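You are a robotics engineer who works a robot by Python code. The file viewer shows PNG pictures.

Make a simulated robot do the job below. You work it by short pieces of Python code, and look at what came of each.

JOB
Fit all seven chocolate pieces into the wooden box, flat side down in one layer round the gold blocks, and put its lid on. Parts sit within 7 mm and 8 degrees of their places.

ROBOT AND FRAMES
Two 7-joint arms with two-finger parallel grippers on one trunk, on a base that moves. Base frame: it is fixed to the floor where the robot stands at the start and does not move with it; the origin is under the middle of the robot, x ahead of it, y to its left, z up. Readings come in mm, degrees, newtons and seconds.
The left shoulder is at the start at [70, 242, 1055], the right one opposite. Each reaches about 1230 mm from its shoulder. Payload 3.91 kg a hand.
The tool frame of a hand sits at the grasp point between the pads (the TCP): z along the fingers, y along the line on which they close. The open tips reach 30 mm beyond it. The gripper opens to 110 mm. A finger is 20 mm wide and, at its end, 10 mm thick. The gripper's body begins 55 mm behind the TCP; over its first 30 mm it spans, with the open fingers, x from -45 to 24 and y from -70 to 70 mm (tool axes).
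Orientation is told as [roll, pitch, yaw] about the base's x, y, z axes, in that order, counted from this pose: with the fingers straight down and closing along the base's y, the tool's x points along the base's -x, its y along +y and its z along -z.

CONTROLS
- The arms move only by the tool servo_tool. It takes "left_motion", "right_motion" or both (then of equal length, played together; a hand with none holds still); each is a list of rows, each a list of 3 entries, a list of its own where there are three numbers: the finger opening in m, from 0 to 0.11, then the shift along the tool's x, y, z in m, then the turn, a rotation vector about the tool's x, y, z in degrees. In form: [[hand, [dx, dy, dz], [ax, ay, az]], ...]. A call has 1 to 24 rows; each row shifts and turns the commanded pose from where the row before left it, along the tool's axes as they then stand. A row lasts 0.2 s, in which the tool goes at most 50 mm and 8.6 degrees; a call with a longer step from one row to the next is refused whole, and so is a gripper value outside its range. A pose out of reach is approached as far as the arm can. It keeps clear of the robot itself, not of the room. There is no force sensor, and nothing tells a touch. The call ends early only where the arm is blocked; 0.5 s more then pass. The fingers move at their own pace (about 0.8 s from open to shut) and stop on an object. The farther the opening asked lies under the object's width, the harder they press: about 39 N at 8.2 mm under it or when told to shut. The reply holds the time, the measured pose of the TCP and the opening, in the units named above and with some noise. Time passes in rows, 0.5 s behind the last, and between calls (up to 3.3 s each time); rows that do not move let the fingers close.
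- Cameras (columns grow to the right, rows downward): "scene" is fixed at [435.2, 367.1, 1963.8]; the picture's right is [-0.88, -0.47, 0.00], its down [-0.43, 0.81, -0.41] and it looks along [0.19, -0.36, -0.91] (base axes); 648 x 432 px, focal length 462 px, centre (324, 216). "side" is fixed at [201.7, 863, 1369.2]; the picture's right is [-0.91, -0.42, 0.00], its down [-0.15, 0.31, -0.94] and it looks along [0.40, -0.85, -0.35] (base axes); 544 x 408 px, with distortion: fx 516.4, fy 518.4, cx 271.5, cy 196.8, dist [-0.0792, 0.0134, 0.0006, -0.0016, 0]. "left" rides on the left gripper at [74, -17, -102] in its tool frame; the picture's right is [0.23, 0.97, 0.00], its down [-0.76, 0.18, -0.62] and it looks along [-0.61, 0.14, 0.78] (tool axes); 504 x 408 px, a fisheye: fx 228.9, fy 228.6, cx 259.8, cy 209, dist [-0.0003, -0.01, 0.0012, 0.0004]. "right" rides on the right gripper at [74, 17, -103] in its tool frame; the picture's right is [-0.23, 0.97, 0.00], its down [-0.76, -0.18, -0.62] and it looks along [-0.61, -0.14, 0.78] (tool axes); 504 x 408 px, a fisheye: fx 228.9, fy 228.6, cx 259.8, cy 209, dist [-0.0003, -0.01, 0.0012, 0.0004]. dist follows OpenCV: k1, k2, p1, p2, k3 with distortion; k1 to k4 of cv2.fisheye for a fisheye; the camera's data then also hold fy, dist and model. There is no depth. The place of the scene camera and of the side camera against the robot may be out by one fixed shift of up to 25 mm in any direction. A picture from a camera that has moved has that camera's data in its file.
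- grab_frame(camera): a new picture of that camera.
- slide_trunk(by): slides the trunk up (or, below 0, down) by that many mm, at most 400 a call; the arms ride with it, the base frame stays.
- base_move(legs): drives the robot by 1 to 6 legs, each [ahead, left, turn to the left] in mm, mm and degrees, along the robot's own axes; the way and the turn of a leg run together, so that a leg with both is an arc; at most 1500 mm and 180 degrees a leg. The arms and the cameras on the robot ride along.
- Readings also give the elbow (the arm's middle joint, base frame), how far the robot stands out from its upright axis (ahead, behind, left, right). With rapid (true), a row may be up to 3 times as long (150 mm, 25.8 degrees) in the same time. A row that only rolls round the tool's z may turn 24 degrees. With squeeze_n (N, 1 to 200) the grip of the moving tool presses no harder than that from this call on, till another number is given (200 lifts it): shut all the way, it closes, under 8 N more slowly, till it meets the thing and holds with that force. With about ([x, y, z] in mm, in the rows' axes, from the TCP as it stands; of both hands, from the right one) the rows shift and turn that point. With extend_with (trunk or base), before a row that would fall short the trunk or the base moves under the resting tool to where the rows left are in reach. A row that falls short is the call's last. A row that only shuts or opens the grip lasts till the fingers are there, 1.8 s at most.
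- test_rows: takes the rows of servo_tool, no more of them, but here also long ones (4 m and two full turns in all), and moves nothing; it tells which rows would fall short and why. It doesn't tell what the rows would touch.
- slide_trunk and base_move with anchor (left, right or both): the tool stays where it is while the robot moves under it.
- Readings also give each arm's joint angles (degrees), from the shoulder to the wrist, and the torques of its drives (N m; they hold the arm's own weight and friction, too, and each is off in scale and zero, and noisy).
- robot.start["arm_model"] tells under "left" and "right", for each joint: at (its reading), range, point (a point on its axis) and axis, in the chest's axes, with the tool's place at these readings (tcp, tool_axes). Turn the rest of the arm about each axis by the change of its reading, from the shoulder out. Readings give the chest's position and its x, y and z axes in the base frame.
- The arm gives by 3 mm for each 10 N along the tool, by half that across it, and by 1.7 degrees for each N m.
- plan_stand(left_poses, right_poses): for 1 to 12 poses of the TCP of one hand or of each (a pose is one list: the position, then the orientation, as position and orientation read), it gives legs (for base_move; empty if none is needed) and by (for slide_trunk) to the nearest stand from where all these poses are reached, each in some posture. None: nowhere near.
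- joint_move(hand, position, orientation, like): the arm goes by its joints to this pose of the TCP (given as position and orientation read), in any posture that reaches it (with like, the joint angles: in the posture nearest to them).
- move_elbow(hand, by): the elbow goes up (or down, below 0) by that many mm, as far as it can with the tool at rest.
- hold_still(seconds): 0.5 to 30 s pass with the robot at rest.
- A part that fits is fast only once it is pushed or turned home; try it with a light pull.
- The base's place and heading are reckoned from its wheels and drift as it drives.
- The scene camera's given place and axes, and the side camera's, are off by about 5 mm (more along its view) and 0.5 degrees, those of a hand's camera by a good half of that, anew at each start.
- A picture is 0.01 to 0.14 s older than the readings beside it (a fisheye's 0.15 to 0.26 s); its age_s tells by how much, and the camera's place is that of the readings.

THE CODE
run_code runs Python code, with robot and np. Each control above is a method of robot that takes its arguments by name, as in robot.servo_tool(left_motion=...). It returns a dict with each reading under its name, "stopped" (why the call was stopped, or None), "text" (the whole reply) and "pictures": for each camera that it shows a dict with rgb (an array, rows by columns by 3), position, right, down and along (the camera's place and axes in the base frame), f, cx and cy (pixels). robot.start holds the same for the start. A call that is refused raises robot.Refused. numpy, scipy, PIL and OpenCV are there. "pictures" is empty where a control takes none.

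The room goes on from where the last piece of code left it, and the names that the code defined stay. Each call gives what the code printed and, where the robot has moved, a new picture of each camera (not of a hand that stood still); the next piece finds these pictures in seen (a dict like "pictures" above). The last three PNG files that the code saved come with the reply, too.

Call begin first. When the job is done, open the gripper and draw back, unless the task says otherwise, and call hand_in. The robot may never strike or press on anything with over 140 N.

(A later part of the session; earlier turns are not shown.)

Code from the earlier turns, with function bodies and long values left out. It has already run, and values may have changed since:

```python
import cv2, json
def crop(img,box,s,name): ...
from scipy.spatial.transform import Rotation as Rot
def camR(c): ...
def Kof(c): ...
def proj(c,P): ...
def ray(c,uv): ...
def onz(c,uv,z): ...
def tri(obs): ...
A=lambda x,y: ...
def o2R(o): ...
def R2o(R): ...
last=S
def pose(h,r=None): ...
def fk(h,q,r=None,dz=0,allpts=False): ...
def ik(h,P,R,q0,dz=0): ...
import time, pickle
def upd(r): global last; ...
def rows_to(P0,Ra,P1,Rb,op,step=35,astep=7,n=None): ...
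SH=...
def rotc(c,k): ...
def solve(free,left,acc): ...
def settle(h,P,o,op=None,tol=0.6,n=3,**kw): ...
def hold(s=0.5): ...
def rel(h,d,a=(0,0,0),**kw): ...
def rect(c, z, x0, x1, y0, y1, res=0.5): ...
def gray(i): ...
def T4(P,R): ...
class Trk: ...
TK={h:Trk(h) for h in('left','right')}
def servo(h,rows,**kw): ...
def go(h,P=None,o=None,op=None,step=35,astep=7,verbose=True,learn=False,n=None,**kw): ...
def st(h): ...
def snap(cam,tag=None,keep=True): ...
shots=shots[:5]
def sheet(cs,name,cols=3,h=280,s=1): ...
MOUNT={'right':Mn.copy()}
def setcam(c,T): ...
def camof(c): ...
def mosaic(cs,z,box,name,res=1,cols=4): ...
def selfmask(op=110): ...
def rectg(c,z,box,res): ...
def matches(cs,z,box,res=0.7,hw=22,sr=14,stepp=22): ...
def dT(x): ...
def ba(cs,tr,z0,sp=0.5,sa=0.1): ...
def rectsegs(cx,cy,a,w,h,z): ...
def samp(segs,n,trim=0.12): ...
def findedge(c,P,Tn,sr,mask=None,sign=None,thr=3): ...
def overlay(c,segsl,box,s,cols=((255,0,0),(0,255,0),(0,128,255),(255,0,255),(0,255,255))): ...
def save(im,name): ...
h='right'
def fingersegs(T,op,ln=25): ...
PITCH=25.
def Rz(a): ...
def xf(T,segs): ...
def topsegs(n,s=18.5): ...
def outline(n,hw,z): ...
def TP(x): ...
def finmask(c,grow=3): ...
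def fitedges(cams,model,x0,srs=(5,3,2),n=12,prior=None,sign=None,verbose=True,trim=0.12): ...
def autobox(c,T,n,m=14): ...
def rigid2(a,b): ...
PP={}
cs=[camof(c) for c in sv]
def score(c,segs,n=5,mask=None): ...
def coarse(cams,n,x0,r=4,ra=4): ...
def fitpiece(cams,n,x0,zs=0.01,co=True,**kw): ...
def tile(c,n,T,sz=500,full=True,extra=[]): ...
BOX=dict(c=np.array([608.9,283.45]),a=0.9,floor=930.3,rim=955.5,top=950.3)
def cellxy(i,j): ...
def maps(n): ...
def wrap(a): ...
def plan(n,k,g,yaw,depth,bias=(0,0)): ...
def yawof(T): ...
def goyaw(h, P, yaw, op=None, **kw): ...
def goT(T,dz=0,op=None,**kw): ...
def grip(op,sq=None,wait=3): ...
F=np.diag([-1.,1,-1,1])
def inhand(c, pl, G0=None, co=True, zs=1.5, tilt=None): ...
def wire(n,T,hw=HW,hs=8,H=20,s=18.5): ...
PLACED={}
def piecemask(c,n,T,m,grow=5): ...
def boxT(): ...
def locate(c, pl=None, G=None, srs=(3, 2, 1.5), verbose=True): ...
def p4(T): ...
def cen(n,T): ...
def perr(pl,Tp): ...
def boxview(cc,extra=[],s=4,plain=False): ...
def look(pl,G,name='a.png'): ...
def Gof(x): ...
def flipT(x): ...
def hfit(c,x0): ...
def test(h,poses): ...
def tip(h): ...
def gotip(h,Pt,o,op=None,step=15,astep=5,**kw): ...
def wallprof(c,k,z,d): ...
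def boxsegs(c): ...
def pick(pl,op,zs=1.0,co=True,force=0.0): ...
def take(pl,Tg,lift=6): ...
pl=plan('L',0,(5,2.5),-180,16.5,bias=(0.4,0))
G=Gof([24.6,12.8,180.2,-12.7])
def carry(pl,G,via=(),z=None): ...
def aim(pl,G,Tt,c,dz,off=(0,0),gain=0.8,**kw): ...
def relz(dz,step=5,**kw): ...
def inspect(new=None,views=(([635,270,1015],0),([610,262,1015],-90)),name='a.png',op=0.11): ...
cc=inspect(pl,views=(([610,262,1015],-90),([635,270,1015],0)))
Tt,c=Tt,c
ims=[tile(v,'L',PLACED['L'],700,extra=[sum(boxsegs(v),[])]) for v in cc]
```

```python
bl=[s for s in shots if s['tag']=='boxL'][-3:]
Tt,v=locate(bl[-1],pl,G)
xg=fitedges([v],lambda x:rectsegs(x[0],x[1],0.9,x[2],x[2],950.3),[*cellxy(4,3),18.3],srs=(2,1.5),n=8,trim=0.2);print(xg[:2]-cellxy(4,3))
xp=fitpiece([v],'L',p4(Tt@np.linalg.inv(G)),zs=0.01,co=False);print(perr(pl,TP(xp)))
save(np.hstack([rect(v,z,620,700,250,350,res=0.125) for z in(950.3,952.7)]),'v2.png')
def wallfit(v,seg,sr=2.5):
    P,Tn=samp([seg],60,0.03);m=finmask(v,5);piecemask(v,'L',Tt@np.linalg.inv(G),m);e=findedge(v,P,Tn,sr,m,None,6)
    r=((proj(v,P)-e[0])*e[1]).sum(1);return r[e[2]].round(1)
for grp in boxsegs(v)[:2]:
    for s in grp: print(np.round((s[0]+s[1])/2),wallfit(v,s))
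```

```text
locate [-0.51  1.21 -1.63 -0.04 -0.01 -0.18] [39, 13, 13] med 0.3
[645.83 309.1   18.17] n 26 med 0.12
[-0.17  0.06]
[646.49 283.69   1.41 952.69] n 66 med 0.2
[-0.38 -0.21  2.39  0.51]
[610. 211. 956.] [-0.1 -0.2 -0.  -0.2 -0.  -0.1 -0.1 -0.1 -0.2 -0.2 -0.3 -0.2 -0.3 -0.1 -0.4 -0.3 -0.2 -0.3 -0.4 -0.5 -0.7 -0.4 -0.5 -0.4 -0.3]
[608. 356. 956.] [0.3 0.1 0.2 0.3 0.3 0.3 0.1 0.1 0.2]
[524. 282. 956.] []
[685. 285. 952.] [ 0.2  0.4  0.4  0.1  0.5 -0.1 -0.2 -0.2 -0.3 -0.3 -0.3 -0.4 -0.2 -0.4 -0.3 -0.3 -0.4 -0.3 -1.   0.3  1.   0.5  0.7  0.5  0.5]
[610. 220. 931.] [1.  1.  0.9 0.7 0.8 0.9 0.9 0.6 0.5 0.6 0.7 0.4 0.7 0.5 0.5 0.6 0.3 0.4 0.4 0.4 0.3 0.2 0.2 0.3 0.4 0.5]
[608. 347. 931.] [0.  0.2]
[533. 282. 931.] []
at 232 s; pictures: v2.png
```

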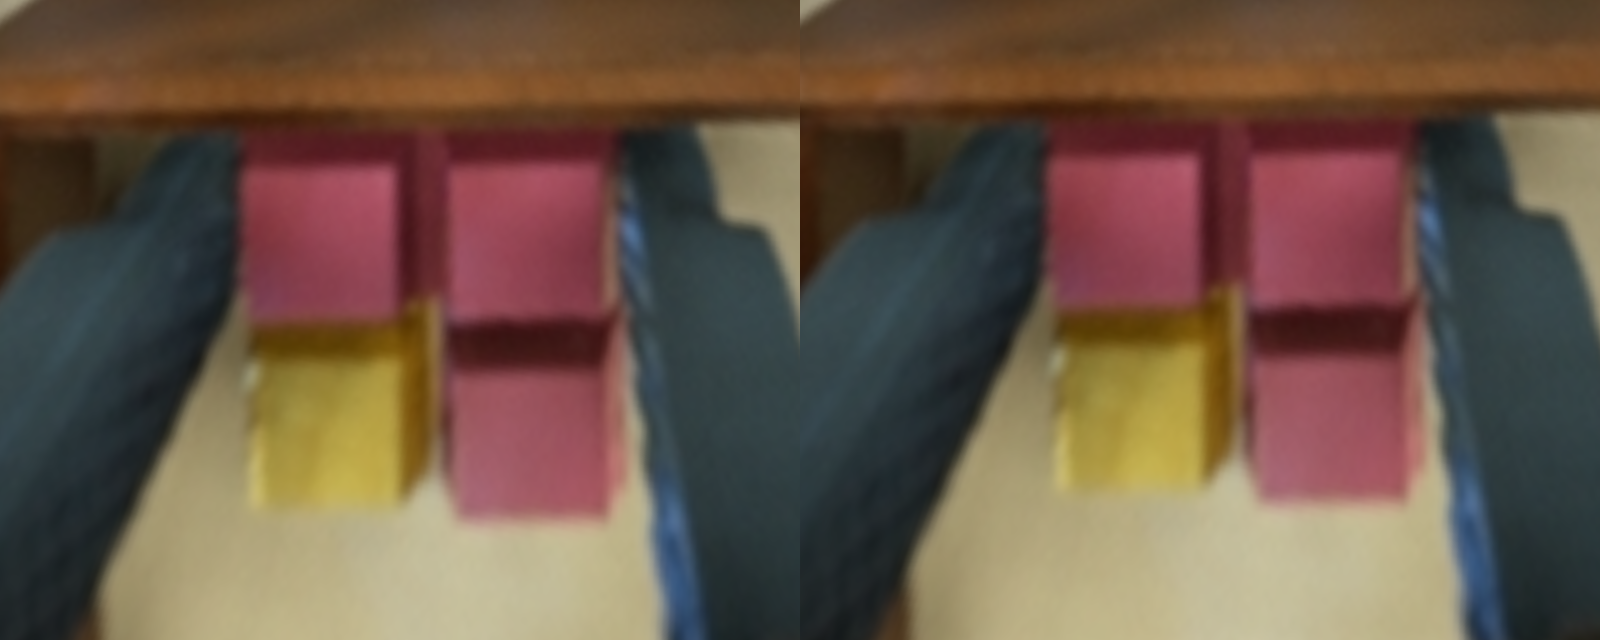

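```python
def meas(n,tag='',co=False,pl_=None):
    hold();c=snap(h,'m');Tt,v=locate(c,verbose=False)
    x=fitpiece([v],n,p4(PLACED[n]),zs=0.01,co=co,verbose=False);PLACED[n]=TP(x)
    print(tag,'tool',Tt[:3,3].round(1),round(yawof(Tt),2),'piece err',perr(pl,TP(x)),'op',last['right_opening']);return Tt,c,v
plr=plan('L',0,(5,2.5),0,13,bias=(0.4,0.1));Gr=plr['G'].copy();Gr[1,3]-=0.3
goT(plr['Tt']@Gr,30,op=0.062);Tt,c,v=meas('L','hover')
aim(plr,Gr,Tt,c,15,step=6);Tt,c,v=meas('L','low')
aim(plr,Gr,Tt,c,0,step=4);Tt,c,v=meas('L','down');print((plr['Tt']@Gr)[:3,3])
save(boxview(v),'v1.png')
```

```text
right cmd [671.6 296.7 997.3] [0.  0.  0.9] err [ 0.3  1.7 -0.6] [ 0.2 -0.1  0.1] op 62.0 [91, 0, -92, 89, -89, 88, -92]
hover tool [671.4 297.4 996.2] 1.01 piece err [ 0.19 -1.65  0.46 -0.01] op 62.0
right cmd [671.8 296.2 983.4] [-0.   0.   0.8] err [ 0.6  0.  -0.5] [ 0.2 -0.1  0.2] op 62.0 [90, 0, -93, 89, -90, 87, -92]
low tool [671.6 296.9 983. ] 1.01 piece err [ 0.26 -1.68  0.46  0.28] op 62.0
right cmd [671.8 296.1 967.7] [-0.   0.   0.7] err [-0.4 -0.9 -0.5] [0.2 0.  0.3] op 62.0 [89, 0, -94, 89, -91, 86, -92]
down tool [671.3 296.3 966.4] 1.0 piece err [ 0.27 -1.75  0.46  0.15] op 62.0
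[671.6  296.73 967.3 ]
at 237 s; pictures: scene, right, side, v1.png
```

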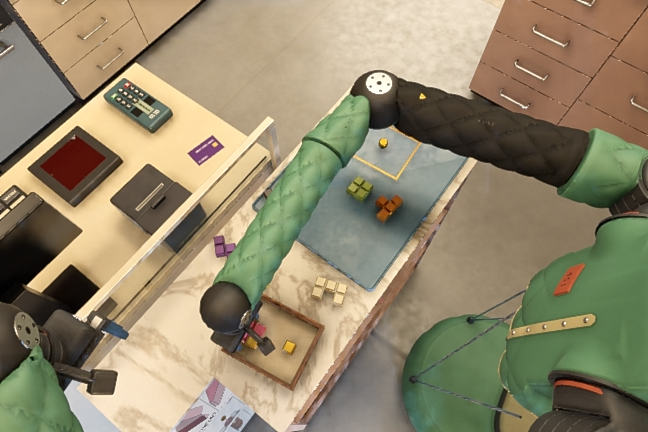

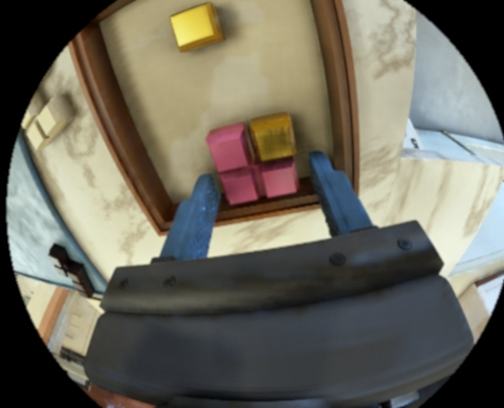

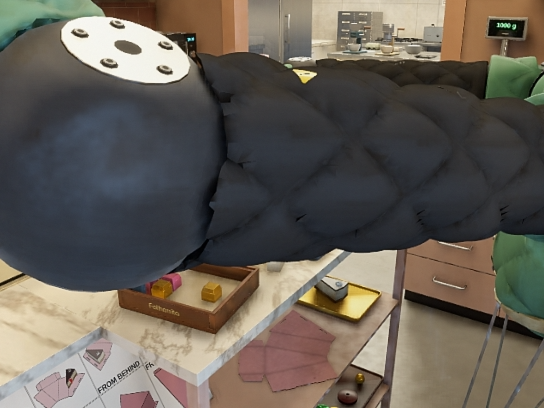

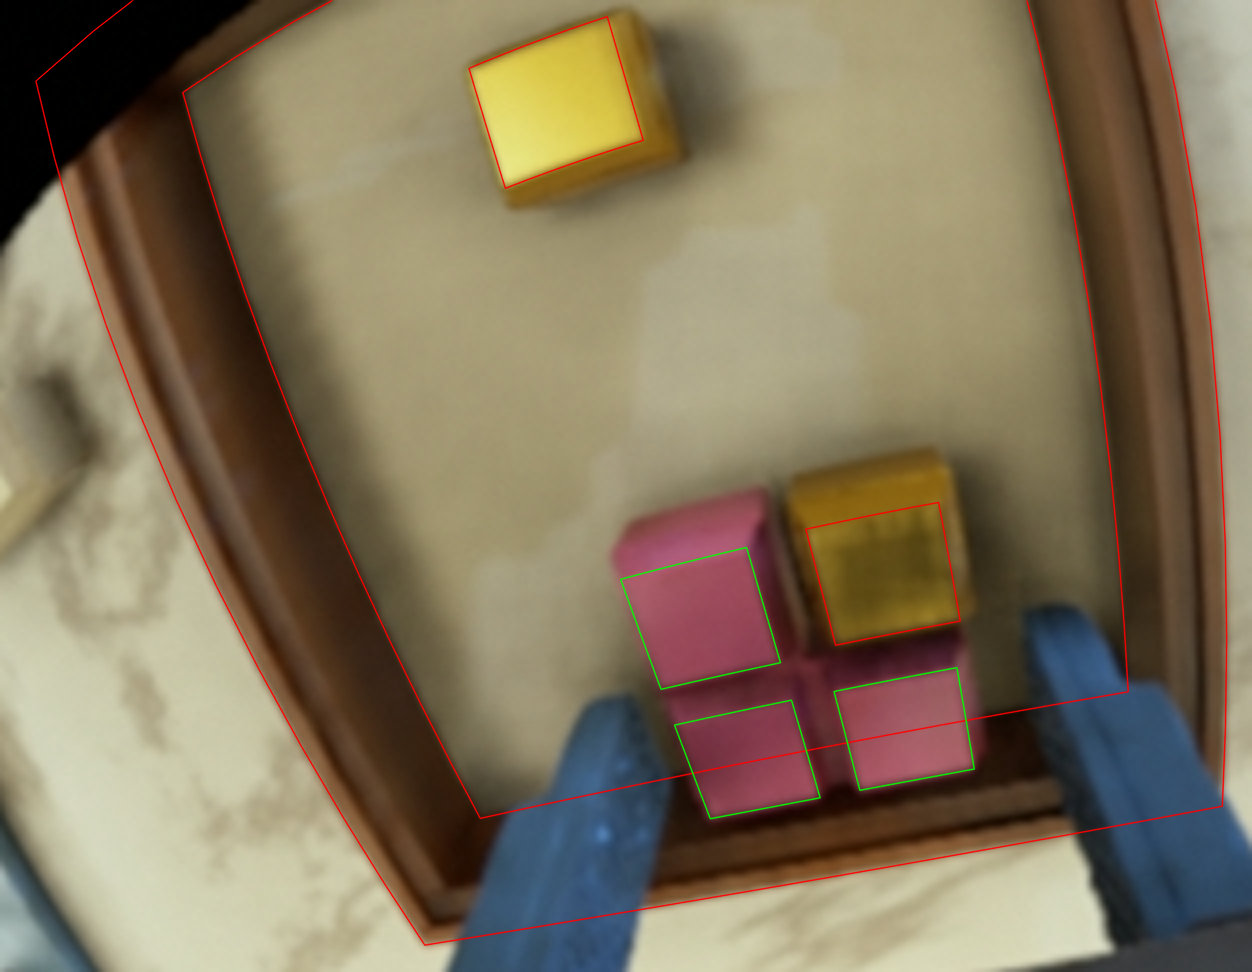

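```python
grip(0.052);Tt,c,v=meas('L','52')
grip(0.046);Tt,c,v=meas('L','46');save(boxview(v),'v1.png')
grip(0.058);Tt,c,v=meas('L','open')
relz(16,step=4);Tt,c,v=meas('L','up')
relz(25,step=8);Tt,c,v=meas('L','up2');save(boxview(v),'v2.png')
```

```text
52 tool [670.9 297.  965.9] 1.06 piece err [ 0.2  -0.86  0.47  0.25] op 52.2
46 tool [671.7 296.5 966.3] 1.02 piece err [0.24 0.22 0.47 0.22] op 48.5
open tool [670.9 296.6 966.7] 1.03 piece err [-0.48  0.32  0.47  0.28] op 58.3
right cmd [671.8 296.1 983.7] [-0.   0.   0.7] err [ 0.9  1.8 -1.5] [0.1 0.3 0.2] op 58.3 [90, 0, -93, 88, -90, 87, -92]
up tool [671.9 297.3 982.1] 0.99 piece err [-0.52  0.38  0.47  0.08] op 58.3
right cmd [ 671.8  296.1 1008.7] [-0.   0.   0.7] err [ 0.4  0.1 -0.7] [0.1 0.3 0.2] op 58.3 [92, 0, -92, 89, -89, 88, -92]
up2 tool [ 671.6  297.3 1007.5] 1.03 piece err [-0.56  0.56  0.47  0.14] op 58.3
at 246 s; pictures: scene, right, side, v1.png, v2.png
```

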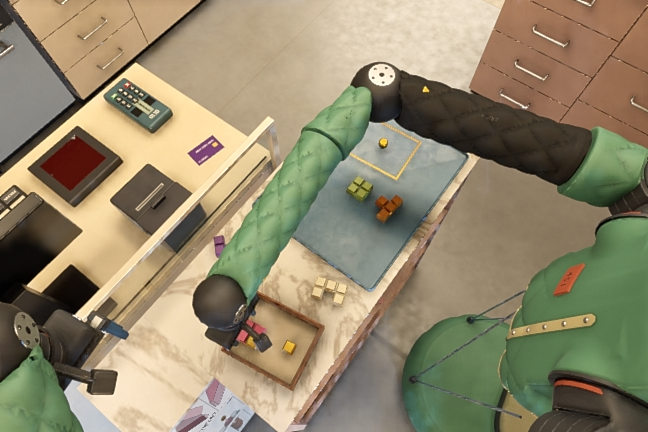

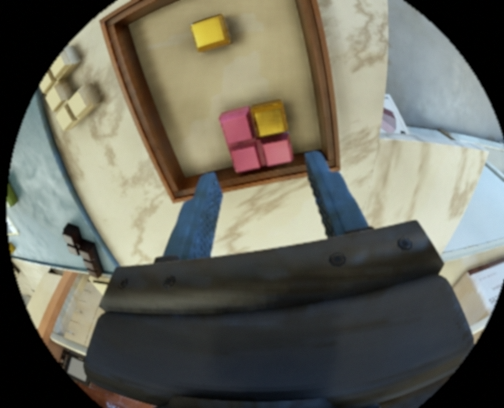

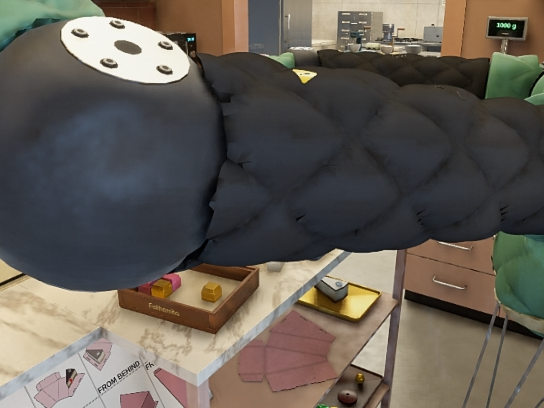

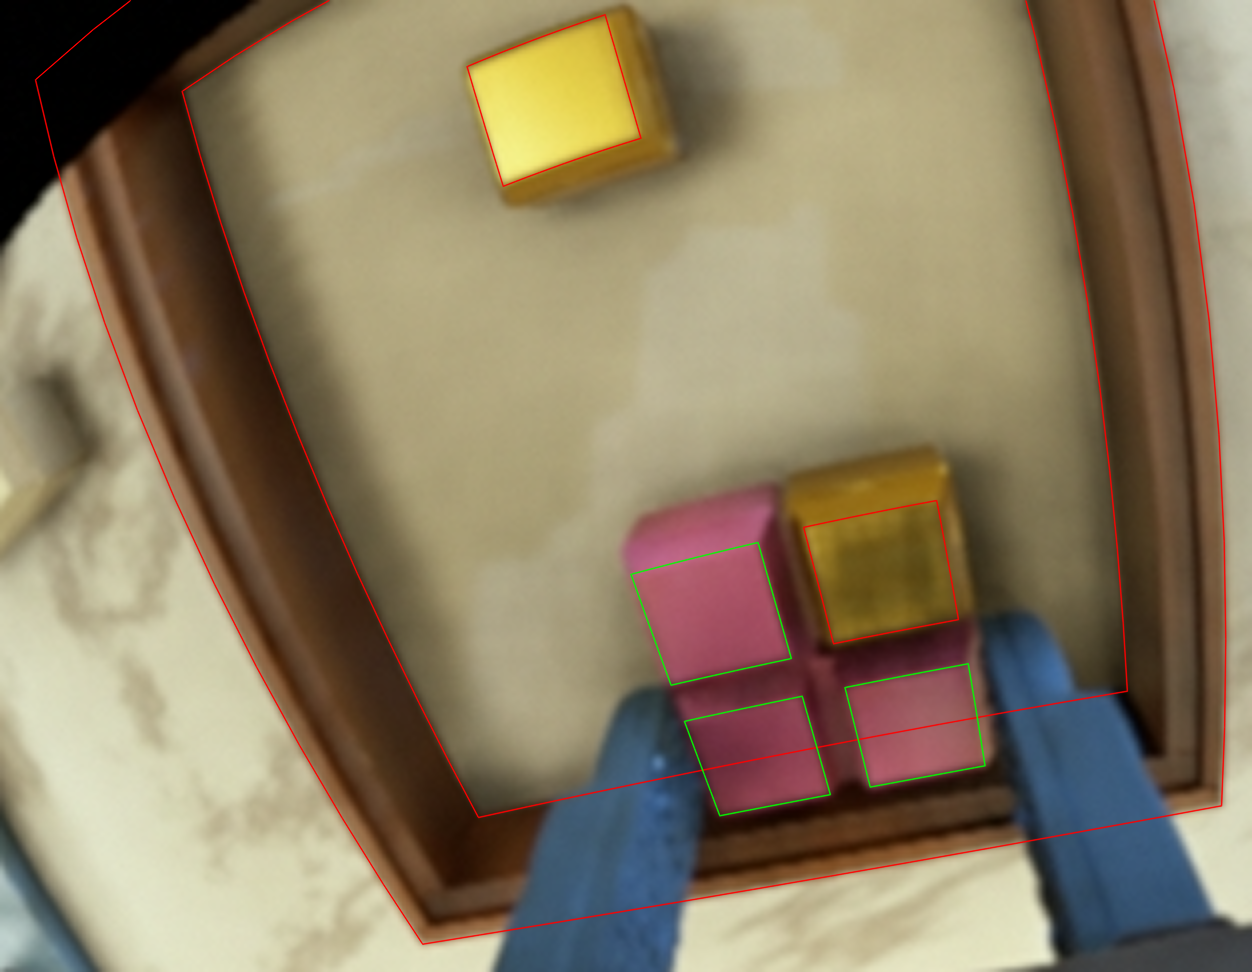

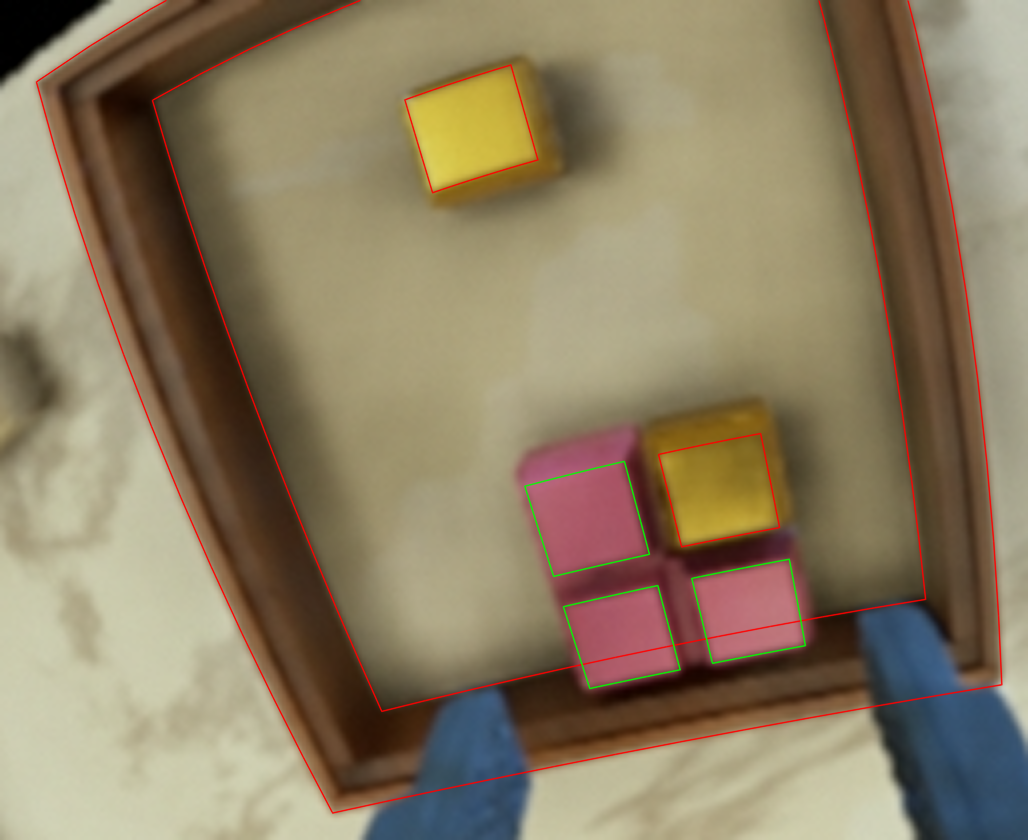

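```python
pl=plan('N',2,(2,3),-180,16,bias=(0.2,0.3))
PP['N']=np.array([798.3,-12,150.1,946.5])
Tg=TP(PP['N'])@pl['G'];print(Tg[:3,3],yawof(Tg))
goyaw(h,[660,120,1040],-120,op=0.04,learn=True)
goyaw(h,[690,20,1040],yawof(Tg),learn=True)
Tg=pick(pl,0.04)
```

```text
[720.82   3.71 960.5 ] -209.90000000000003
right cmd [ 660.   120.1 1039.8] [  -0.   -0. -120.] err [-0.7  1.4 -1.9] [0.1 0.2 0.1] op 40.3 [95, 19, -93, 107, -86, 87, 28]
right cmd [ 690.    20.  1039.8] [  0.   -0.  150.1] err [-0.1 -0.3 -1.1] [ 0.3  0.1 -0.1] op 40.3 [96, 29, -95, 110, -86, 86, 110]
right cmd [ 720.8    3.7 1005.2] [ -0.   -0.  150.1] err [-1.1 -0.3 -1.4] [0.3 0.  0. ] op 40.3 [94, 29, -96, 106, -88, 85, 107]
[798.09 -10.71 149.88 946.52] n 80 med 0.2
right cmd [720.5   5.4 982.2] [ -0.   -0.1 149.9] err [-0.7  0.8 -2. ] [0.3 0.1 0.2] op 40.3 [93, 29, -97, 106, -90, 84, 107]
[798.62 -10.29 150.59 948.1 ] n 106 med 0.25
at 257 s; pictures: scene, right, side, a.png
```

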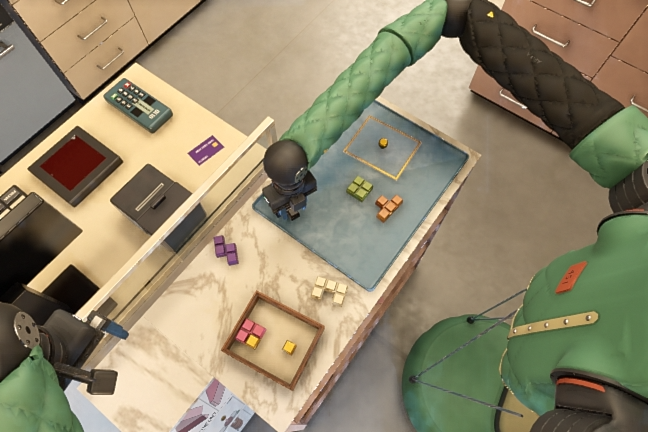

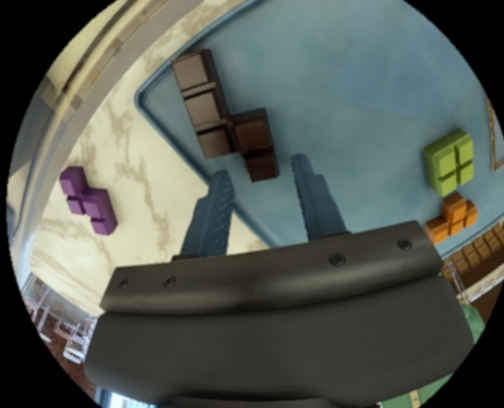

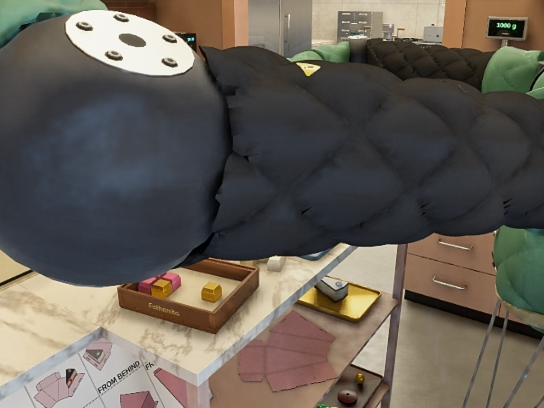

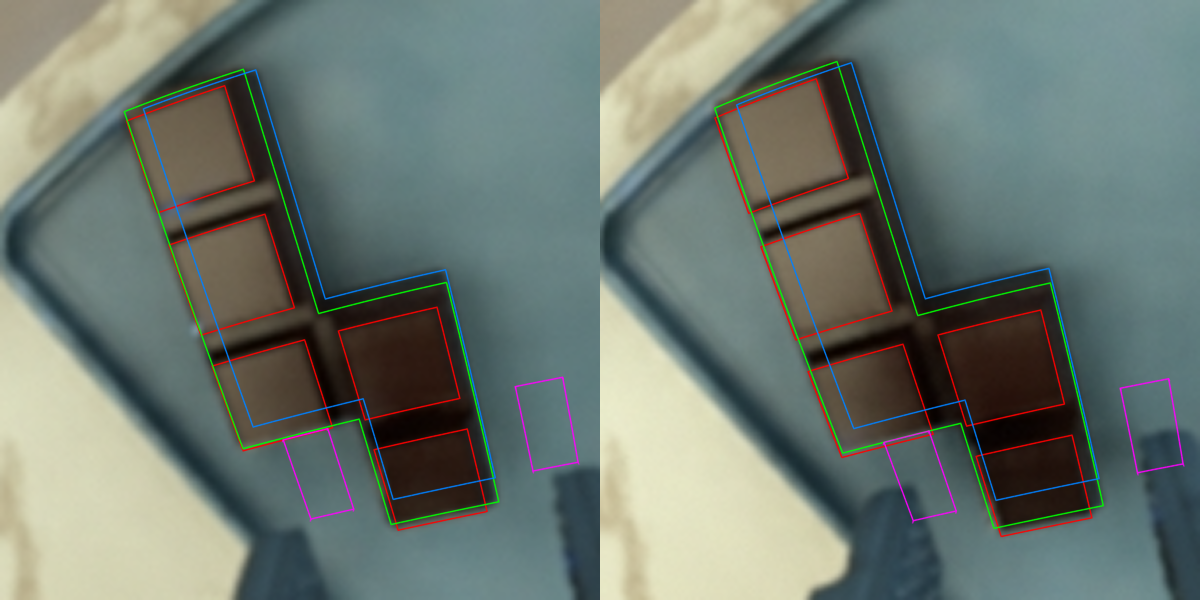

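```python
import scipy.sparse as sp_
GEO=dict(hw=11.85,ht=9.2,hs=8.,H=20.,hb=11.6)
def boxprim(x0,x1,y0,y1,z0,z1): return (np.array([[1,0,0],[-1,0,0],[0,1,0],[0,-1,0],[0,0,1],[0,0,-1.]]),np.array([x1,-x0,y1,-y0,z1,-z0]))
def prims(cells,g=None):
    g=g or GEO;out=[];hw=g['hw'];k=(g['hb']-g['ht'])/g['hs'];cs_=set(cells)
    for i,j in cells:
        x,y=i*PITCH,j*PITCH
        out.append((np.array([[1,0,k],[-1,0,k],[0,1,k],[0,-1,k],[0,0,1],[0,0,-1.]]),np.array([x+g['ht'],-x+g['ht'],y+g['ht'],-y+g['ht'],0,g['hs']])))
    done=set()
    for i,j in cells:
        if {(i+1,j),(i,j+1),(i+1,j+1)}<=cs_: out.append(boxprim(i*25-hw,i*25+25+hw,j*25-hw,j*25+25+hw,-g['H'],-g['hs']));return out
    for d in((1,0),(0,1)):
        for i,j in cells:
            if (i-d[0],j-d[1]) in cs_: continue
            m=0
            while (i+d[0]*(m+1),j+d[1]*(m+1)) in cs_: m+=1
            if m or (len(cells)==1 and d[0]): out.append(boxprim(i*25-hw,(i+d[0]*m)*25+hw,j*25-hw,(j+d[1]*m)*25+hw,-g['H'],-g['hs']))
    return out
def boxprims():
    o=[boxprim(-80,80,-68,68,900,BOX['floor'])]
    for a,b,z in((76.05,85.1,952.1),(81.7,85.1,955.5)):
        o+=[boxprim(a,b,-72.6,72.6,921,z),boxprim(-b,-a,-72.6,72.6,921,z),boxprim(-85.1,85.1,a-12.5,b-12.5,921,z),boxprim(-85.1,85.1,-b+12.5,-a+12.5,921,z)]
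    return o
def cast(o,D,pr,T):
    R_=T[:3,:3];oo=R_.T@(o-T[:3,3]);d=(D@R_).astype(np.float32);tb=np.full(len(D),np.inf,np.float32);lb=np.zeros(len(D),np.int16)
    for k,(N_,b) in enumerate(pr):
        den=N_.astype(np.float32)@d.T;num=(b-N_@oo).astype(np.float32)[:,None]
        with np.errstate(divide='ignore',invalid='ignore'): t=num/den
        ti=np.where(den<0,t,-np.inf);to=np.where(den>0,t,np.inf).min(0);tm=ti.max(0)
        hit=np.nonzero((tm<to)&(tm>0)&(tm<tb-1e-3))[0];tb[hit]=tm[hit];lb[hit]=1+k*6+ti[:,hit].argmax(0)
    return tb,lb
def rfit(cams,n,x0,prior=(5,5,5,1),others=(),its=4,sig=1.05,mk=None,pr=None,verbose=True,show=None,ss=3):
    mk=mk or (lambda x:TP(x));pr=pr or (lambda x:prims(SH[n]));x0=np.array(x0,float);x=x0.copy();V=[]
    for c in cams:
        uv=proj(c,np.array([a for a,b in xf(mk(x),outline(n,12,0)+outline(n,12,-20))]));lo=np.maximum(uv.min(0)-8,0).astype(int);hi=np.minimum(uv.max(0)+9,[504,408]).astype(int)
        W_,H_=hi-lo;u,v=np.meshgrid(lo[0]+(np.arange(W_*ss)+.5)/ss-.5,lo[1]+(np.arange(H_*ss)+.5)/ss-.5)
        u=u+((np.arange(H_*ss)%ss-1)/ss/ss)[:,None];v=v+((np.arange(W_*ss)%ss-1)/ss/ss)[None,:]
        D=ray(c,np.c_[u.ravel(),v.ravel()]);tb=np.full(len(D),np.inf,np.float32);lb=np.zeros(len(D),np.int16)
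        for k,(p_,T_) in enumerate(others):
            t,l=cast(c['position'],D,p_,T_);s=t<tb;tb[s]=t[s];lb[s]=l[s]+100*(k+1)
        near=cv2.dilate(255-piecemask(c,n,mk(x),np.full((408,504),255,np.uint8),0),np.ones((11,11),np.uint8))
        m=((finmask(c,4)>0)&(near>0))[lo[1]:hi[1],lo[0]:hi[0]]
        V.append(dict(c=c,D=D,tb=tb,lb=lb,m=m,W=W_,H=H_,I=c['rgb'][lo[1]:hi[1],lo[0]:hi[0]].astype(np.float32)))
    def labels(v,x):
        t,l=cast(v['c']['position'],v['D'],pr(x),mk(x));return np.where(t<v['tb'],l,v['lb']).reshape(v['H']*ss,v['W']*ss)
    down=lambda a,v:cv2.GaussianBlur(cv2.resize(a,(int(v['W']),int(v['H'])),interpolation=cv2.INTER_AREA),(0,0),sig)
    for it in range(its):
        A_=np.diag(1/np.array(prior,float)**2);b_=-A_@(x-x0);rms=[]
        for v in V:
            L_=labels(v,x);ids=np.unique(L_);yy,xx=np.nonzero(v['m']);cols=[];meta=[]
            for l in ids:
                cv=down((L_==l).astype(np.float32),v)[yy,xx];s=np.nonzero(cv>0.004)[0]
                if len(s)==0: continue
                g_=9. if (l==0 or l>=100) else 14.
                gx,gy=xx[s]/g_,yy[s]/g_;ix,iy=gx.astype(int),gy.astype(int);fx,fy=gx-ix,gy-iy
                key=np.concatenate([(iy+b)*100+ix+a for a in(0,1) for b in(0,1)]);w=np.concatenate([(fx if a else 1-fx)*(fy if b else 1-fy)*cv[s] for a in(0,1) for b in(0,1)])
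                ks,inv=np.unique(key,return_inverse=True)
                cols.append(sp_.csc_matrix((w,(np.tile(s,4),inv)),shape=(len(yy),len(ks))));meta.append((l,g_,ks))
            Bm=sp_.hstack(cols).tocsr();I=v['I'][yy,xx].astype(float);wt=v.get('wt',np.ones(len(yy)))
            reg=sp_.block_diag([0.15*(np.eye(len(ks))-1/len(ks))+1e-3*np.eye(len(ks)) for l,g_,ks in meta])
            from scipy.sparse.linalg import splu
            Bw=sp_.diags(wt)@Bm;lu=splu((Bm.T@Bw+reg).tocsc());mean=I.mean(0);co=lu.solve(Bw.T@(I-mean));res=I-mean-Bm@co
            tabs={};o=0
            for l,g_,ks in meta:
                tb=np.tile(co[o:o+len(ks)].mean(0),(60*100,1));tb[ks]=co[o:o+len(ks)];tabs[l]=(g_,tb);o+=len(ks)
            def colour(Ls,py,px):
                out=np.zeros((len(Ls),3));ok=np.zeros(len(Ls),bool)
                for l in np.unique(Ls):
                    if l not in tabs: continue
                    s=Ls==l;g_,tb=tabs[l];gx,gy=px[s]/ss/g_,py[s]/ss/g_;ix,iy=gx.astype(int),gy.astype(int);fx,fy=(gx-ix)[:,None],(gy-iy)[:,None]
                    out[s]=sum(tb[(iy+b)*100+ix+a]*(fx if a else 1-fx)*(fy if b else 1-fy) for a in(0,1) for b in(0,1));ok[s]=True
                return out,ok
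            J=[]
            for k in range(len(x)):
                e=np.zeros(len(x));e[k]=0.3
                La,Lb=labels(v,x+e),labels(v,x-e);py,px=np.nonzero(La!=Lb);dI=np.zeros(La.shape+(3,),np.float32)
                (ca,oa),(cb,ob)=colour(La[py,px],py,px),colour(Lb[py,px],py,px);dI[py,px]=(ca-cb)*(oa&ob)[:,None]/0.6
                j=down(dI,v)[yy,xx].astype(float);J.append(j-Bm@lu.solve(Bw.T@j))
            J=np.stack(J,-1);r2=(res**2).mean(1);s2=max(np.mean(np.minimum(r2,100)),4);v['wt']=1/(1+r2/(6*s2));wt=v['wt']
            A_=A_+np.einsum('pck,p,pcl->kl',J,wt,J)/s2/30;b_=b_+np.einsum('pck,p,pc->k',J,wt,res)/s2/30;rms.append(np.sqrt(r2.mean()))
            im=np.zeros_like(v['I']);im[yy,xx]=I-res;v['fit']=im
        dx=np.linalg.solve(A_,b_);x=x+np.clip(1.2*dx,-1.2,1.2)
        if np.abs(dx).max()<0.04: break
    if verbose: print('rfit',x.round(2),'sd',np.sqrt(np.diag(np.linalg.inv(A_))).round(2),'last',np.abs(dx).max().round(2),'rms',np.round(rms,1))
    if show:
        v=V[-1];save(cv2.resize(np.hstack([v['I'],v['fit'],128+3*(v['I']-v['fit'])*v['m'][...,None]]).clip(0,255).astype(np.uint8),None,fx=4,fy=4,interpolation=cv2.INTER_CUBIC),show)
    return x
cn=[camof(s) for s in shots if s['tag']=='N']
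t0=time.time()
for c in cn: x=rfit([c],'N',PP['N'],prior=(5,5,5,2),its=6,show='v1.png')
print(time.time()-t0)
```

```text
rfit [798.95  -9.76 150.48 946.68] sd [0.05 0.07 0.08 0.13] last 0.1 rms [4.4]
rfit [799.02 -10.6  150.33 947.44] sd [0.04 0.06 0.07 0.11] last 0.03 rms [4.6]
16.416686296463013
at 257 s; pictures: v1.png
```

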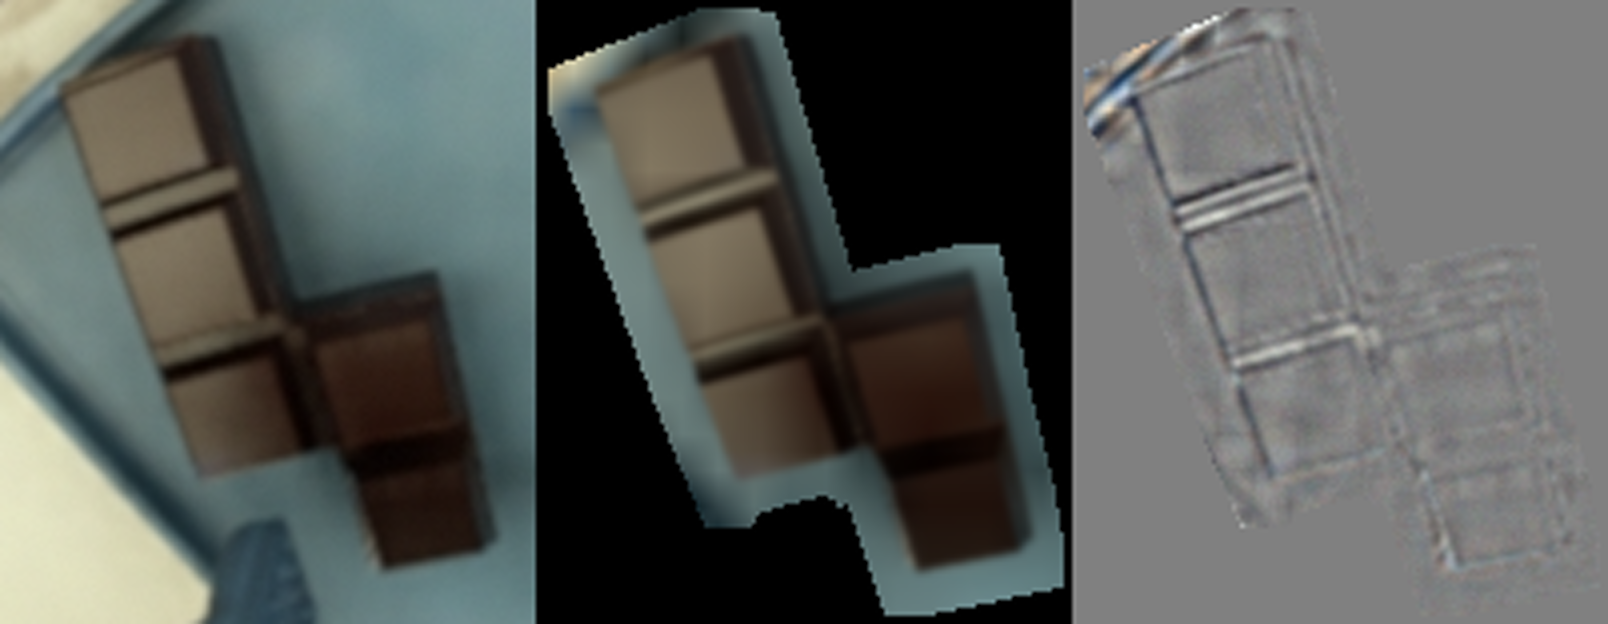

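```python
keys=['hw','ht','hs','H','hb']
def geofit(c,n,x,sig=1.05):
    return rfit([c],n,np.r_[x,[GEO[k] for k in keys]],prior=(5,5,5,2,1,1,2,2,1),pr=lambda y:prims(SH[n],dict(zip(keys,y[4:]))),its=6,sig=sig,show='v1.png')
GEO['hb']=11.0
fl=[camof(s) for s in shots if s['tag']=='flip']
R_=[geofit(cn[1],'N',x),geofit(fl[-3],'L',[611,-29.5,89.6,948.5]),geofit(fl[-1],'L',[613,-30.3,89.3,947.8]),geofit(cs[2],'O',PP['O']),geofit(cs[6],'T',PP['T'])]
for sg in(0.85,1.25): geofit(cn[1],'N',x,sg)
```

```text
rfit [798.96 -11.08 150.08 947.79  11.5    8.92   5.73  21.4   10.73] sd [0.03 0.05 0.05 0.11 0.05 0.03 0.14 0.27 0.04] last 0.38 rms [3.7]
rfit [611.62 -29.64  89.18 948.31  11.6    9.43   6.39  21.18  10.56] sd [0.16 0.06 0.11 0.1  0.06 0.05 0.11 0.11 0.14] last 0.03 rms [2.6]
rfit [613.2  -29.86  89.34 948.55  11.89   9.1    5.56  21.46  10.82] sd [0.06 0.09 0.11 0.17 0.08 0.04 0.21 0.61 0.08] last 0.19 rms [2.9]
rfit [ 620.85 -144.08   81.62  946.09   11.92    9.35    5.17   20.     10.74] sd [0.03 0.03 0.06 0.2  0.08 0.03 0.34 2.   0.06] last 0.15 rms [2.9]
rfit [ 526.63  -93.92 -104.09  946.1    11.47    9.1     4.03   20.09   10.83] sd [0.05 0.05 0.07 0.15 0.06 0.04 0.26 0.53 0.07] last 0.25 rms [2.8]
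rfit [798.95 -11.01 150.14 947.66  11.57   8.88   5.72  21.09  10.76] sd [0.02 0.04 0.05 0.1  0.05 0.02 0.15 0.24 0.04] last 0.24 rms [3.7]
rfit [798.97 -11.07 150.01 947.6   11.55   8.96   5.62  20.79  10.73] sd [0.04 0.07 0.07 0.13 0.07 0.04 0.17 0.32 0.05] last 0.37 rms [3.9]
at 257 s; pictures: v1.png
```

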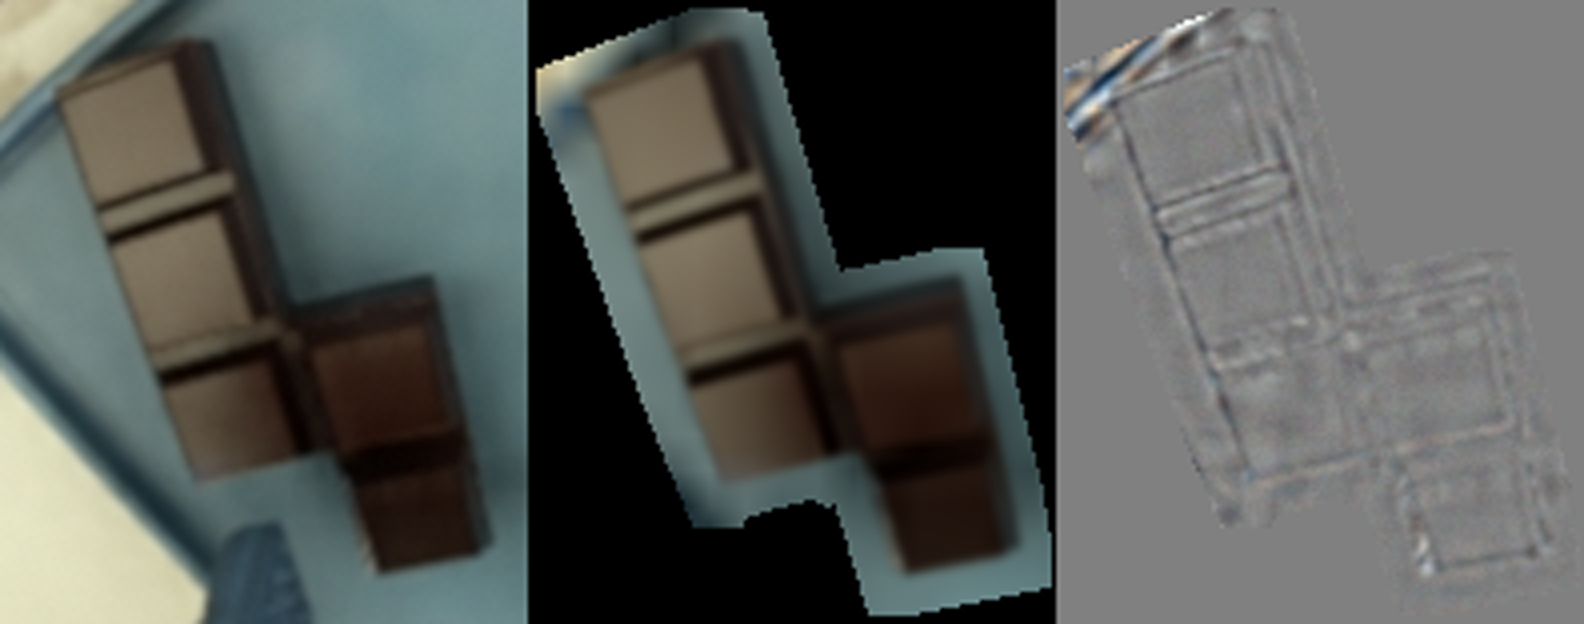

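```python
GEO=dict(hw=11.75,ht=9.1,hs=8.,H=20.5,hg=5.5)
def prims(cells,g=None):
    g=g or GEO;out=[];hw=g['hw'];ht=g['ht'];k=(hw-ht)/g['hs'];cs_=set(cells)
    def fr(x0,x1,y0,y1,top): return (np.array([[1,0,k],[-1,0,k],[0,1,k],[0,-1,k],[0,0,1],[0,0,-1.],[1,0,0],[-1,0,0],[0,1,0],[0,-1,0]]),np.array([x1+ht,-x0+ht,y1+ht,-y0+ht,top,g['H'],x1+hw,-x0+hw,y1+hw,-y0+hw]))
    for i,j in cells:
        if {(i+1,j),(i,j+1),(i+1,j+1)}<=cs_: out.append(fr(i*25,i*25+25,j*25,j*25+25,-g['hg']))
    if not out:
      for d in((1,0),(0,1)):
        for i,j in cells:
            if (i-d[0],j-d[1]) in cs_: continue
            m=0
            while (i+d[0]*(m+1),j+d[1]*(m+1)) in cs_: m+=1
            if m or (len(cells)==1 and d[0]): out.append(fr(i*25,(i+d[0]*m)*25,j*25,(j+d[1]*m)*25,-g['hg']))
    for i,j in cells:
        N_,b=fr(i*25,i*25,j*25,j*25,0);b[5]=g['hg']+.01;out.append((N_[:6],b[:6]))
    return out
def cast(o,D,pr,T):
    R_=T[:3,:3];oo=R_.T@(o-T[:3,3]);d=np.ascontiguousarray((D@R_).astype(np.float32).T);tb=np.full(len(D),np.inf,np.float32);lb=np.zeros(len(D),np.int16);base=1
    for k,(N_,b) in enumerate(pr):
        tm=np.full(len(D),-np.inf,np.float32);to=np.full(len(D),np.inf,np.float32);fi=np.zeros(len(D),np.int16);num=(b-N_@oo).astype(np.float32)
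        for q in range(len(b)):
            den=sum(np.float32(N_[q,a])*d[a] for a in range(3) if N_[q,a]!=0)
            with np.errstate(divide='ignore',invalid='ignore'): t=num[q]/den
            if num[q]<0:
                t=np.where(den<0,t,np.inf);s=t>tm;tm=np.maximum(tm,t);fi[s]=q
            else: to=np.minimum(to,np.where(den>0,t,np.inf))
        hit=(tm<to)&(tm>0)&(tm<tb-1e-3);tb[hit]=tm[hit];lb[hit]=base+fi[hit];base+=len(b)
    return tb,lb
keys=['hw','ht','hs','H','hg']
t0=time.time()
geofit(cn[1],'N',[798.96,-11.08,150.08,947.79]);geofit(fl[-3],'L',[611.6,-29.6,89.2,948.3]);print(time.time()-t0)
x=rfit([cn[1]],'N',[798.96,-11.08,150.08,947.79],show='v1.png');PP['N']=x
def handcam(c):
    cc=setcam(c,F@MOUNT[h]);cc.pop('g',None);return cc
def inhand(c,pl,G0=None,zs=1.0,tilt=False,show=None):
    cc=handcam(c);x0=p4(F@np.linalg.inv(pl['G'] if G0 is None else G0));n=pl['n']
    if tilt:
        ce=np.r_[np.mean(SH[n],0)*PITCH,0]
        mk=lambda y:T4(TP(y)[:3,3]+TP(y)[:3,:3]@ce,np.eye(3))@T4([0,0,0],Rot.from_rotvec([y[4],y[5],0],degrees=True).as_matrix()@Rz(y[2]))@T4(-ce,np.eye(3))
        x=rfit([cc],n,np.r_[x0,0,0],prior=(3,3,3,zs,2,2),mk=mk,its=5,show=show);T=mk(x)
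    else: x=rfit([cc],n,x0,prior=(3,3,3,zs),its=5,show=show);T=TP(x)
    print('   in hand, against the plan: centroid',cen(n,T)-cen(n,F@np.linalg.inv(pl['G'])),'yaw',round((x[2]-p4(F@np.linalg.inv(pl['G']))[2]+180)%360-180,2))
    return np.linalg.inv(F@T)
def take(pl,Tg,lift=6):
    n=pl['n']
    goT(Tg,0,step=6);hold();c3=snap(h,n);G=inhand(c3,pl)
    grip(0.0,None,4);st(h)
    goT(Tg,lift,step=4);hold(2);c5=snap(h,n);G=inhand(c5,pl,G);G2=inhand(c5,pl,G,tilt=True,show='v2.png');print('opening',last['right_opening'])
    return G,G2
Tg=TP(PP['N'])@pl['G']
G,G2=take(pl,Tg)
```

```text
rfit [799.01 -11.05 150.07 947.94  11.55   8.97   7.17  21.38   4.93] sd [0.03 0.05 0.06 0.1  0.06 0.03 0.16 0.29 0.13] last 0.1 rms [4.]
rfit [611.75 -29.68  89.15 948.21  11.49   9.41   6.87  21.24   5.5 ] sd [0.17 0.05 0.09 0.1  0.05 0.05 0.13 0.11 0.21] last 0.24 rms [2.6]
20.81563448905945
rfit [799.   -10.84 150.21 947.71] sd [0.03 0.05 0.05 0.09] last 0.03 rms [3.8]
right cmd [721.5   4.7 961.7] [  0.   -0.  150.2] err [ 1.4  0.4 -2. ] [ 0.3  0.2 -0.1] op 40.3 [92, 29, -98, 106, -91, 82, 107]
rfit [-74.49 -25.23   0.27 -13.73] sd [0.03 0.04 0.06 0.09] last 0.01 rms [4.1]
   in hand, against the plan: centroid [ 0.46 -0.04  0.27] yaw 0.27
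right cmd [721.5   4.7 961.7] [  0.   -0.  150.2] err [ 0.2  0.8 -0.2] [ 0.2  0.1 -0.1] op 22.4 [92, 29, -98, 106, -91, 83, 107]
right cmd [721.5   4.7 967.7] [  0.   -0.  150.2] err [ 0.3  1.2 -2.4] [ 0.2  0.2 -0.1] op 22.4 [92, 29, -97, 106, -90, 83, 107]
rfit [-74.62 -24.81  -0.11 -14.33] sd [0.03 0.05 0.07 0.11] last 0.01 rms [5.]
   in hand, against the plan: centroid [ 0.4   0.11 -0.33] yaw -0.11
rfit [-74.64 -24.75  -0.14 -14.13   0.77   0.41] sd [0.03 0.06 0.08 0.11 0.17 0.12] last 0.13 rms [4.8]
   in hand, against the plan: centroid [ 0.39  0.15 -0.13] yaw -0.14
opening 22.4
at 263 s; pictures: scene, right, side, v1.png, v2.png
```

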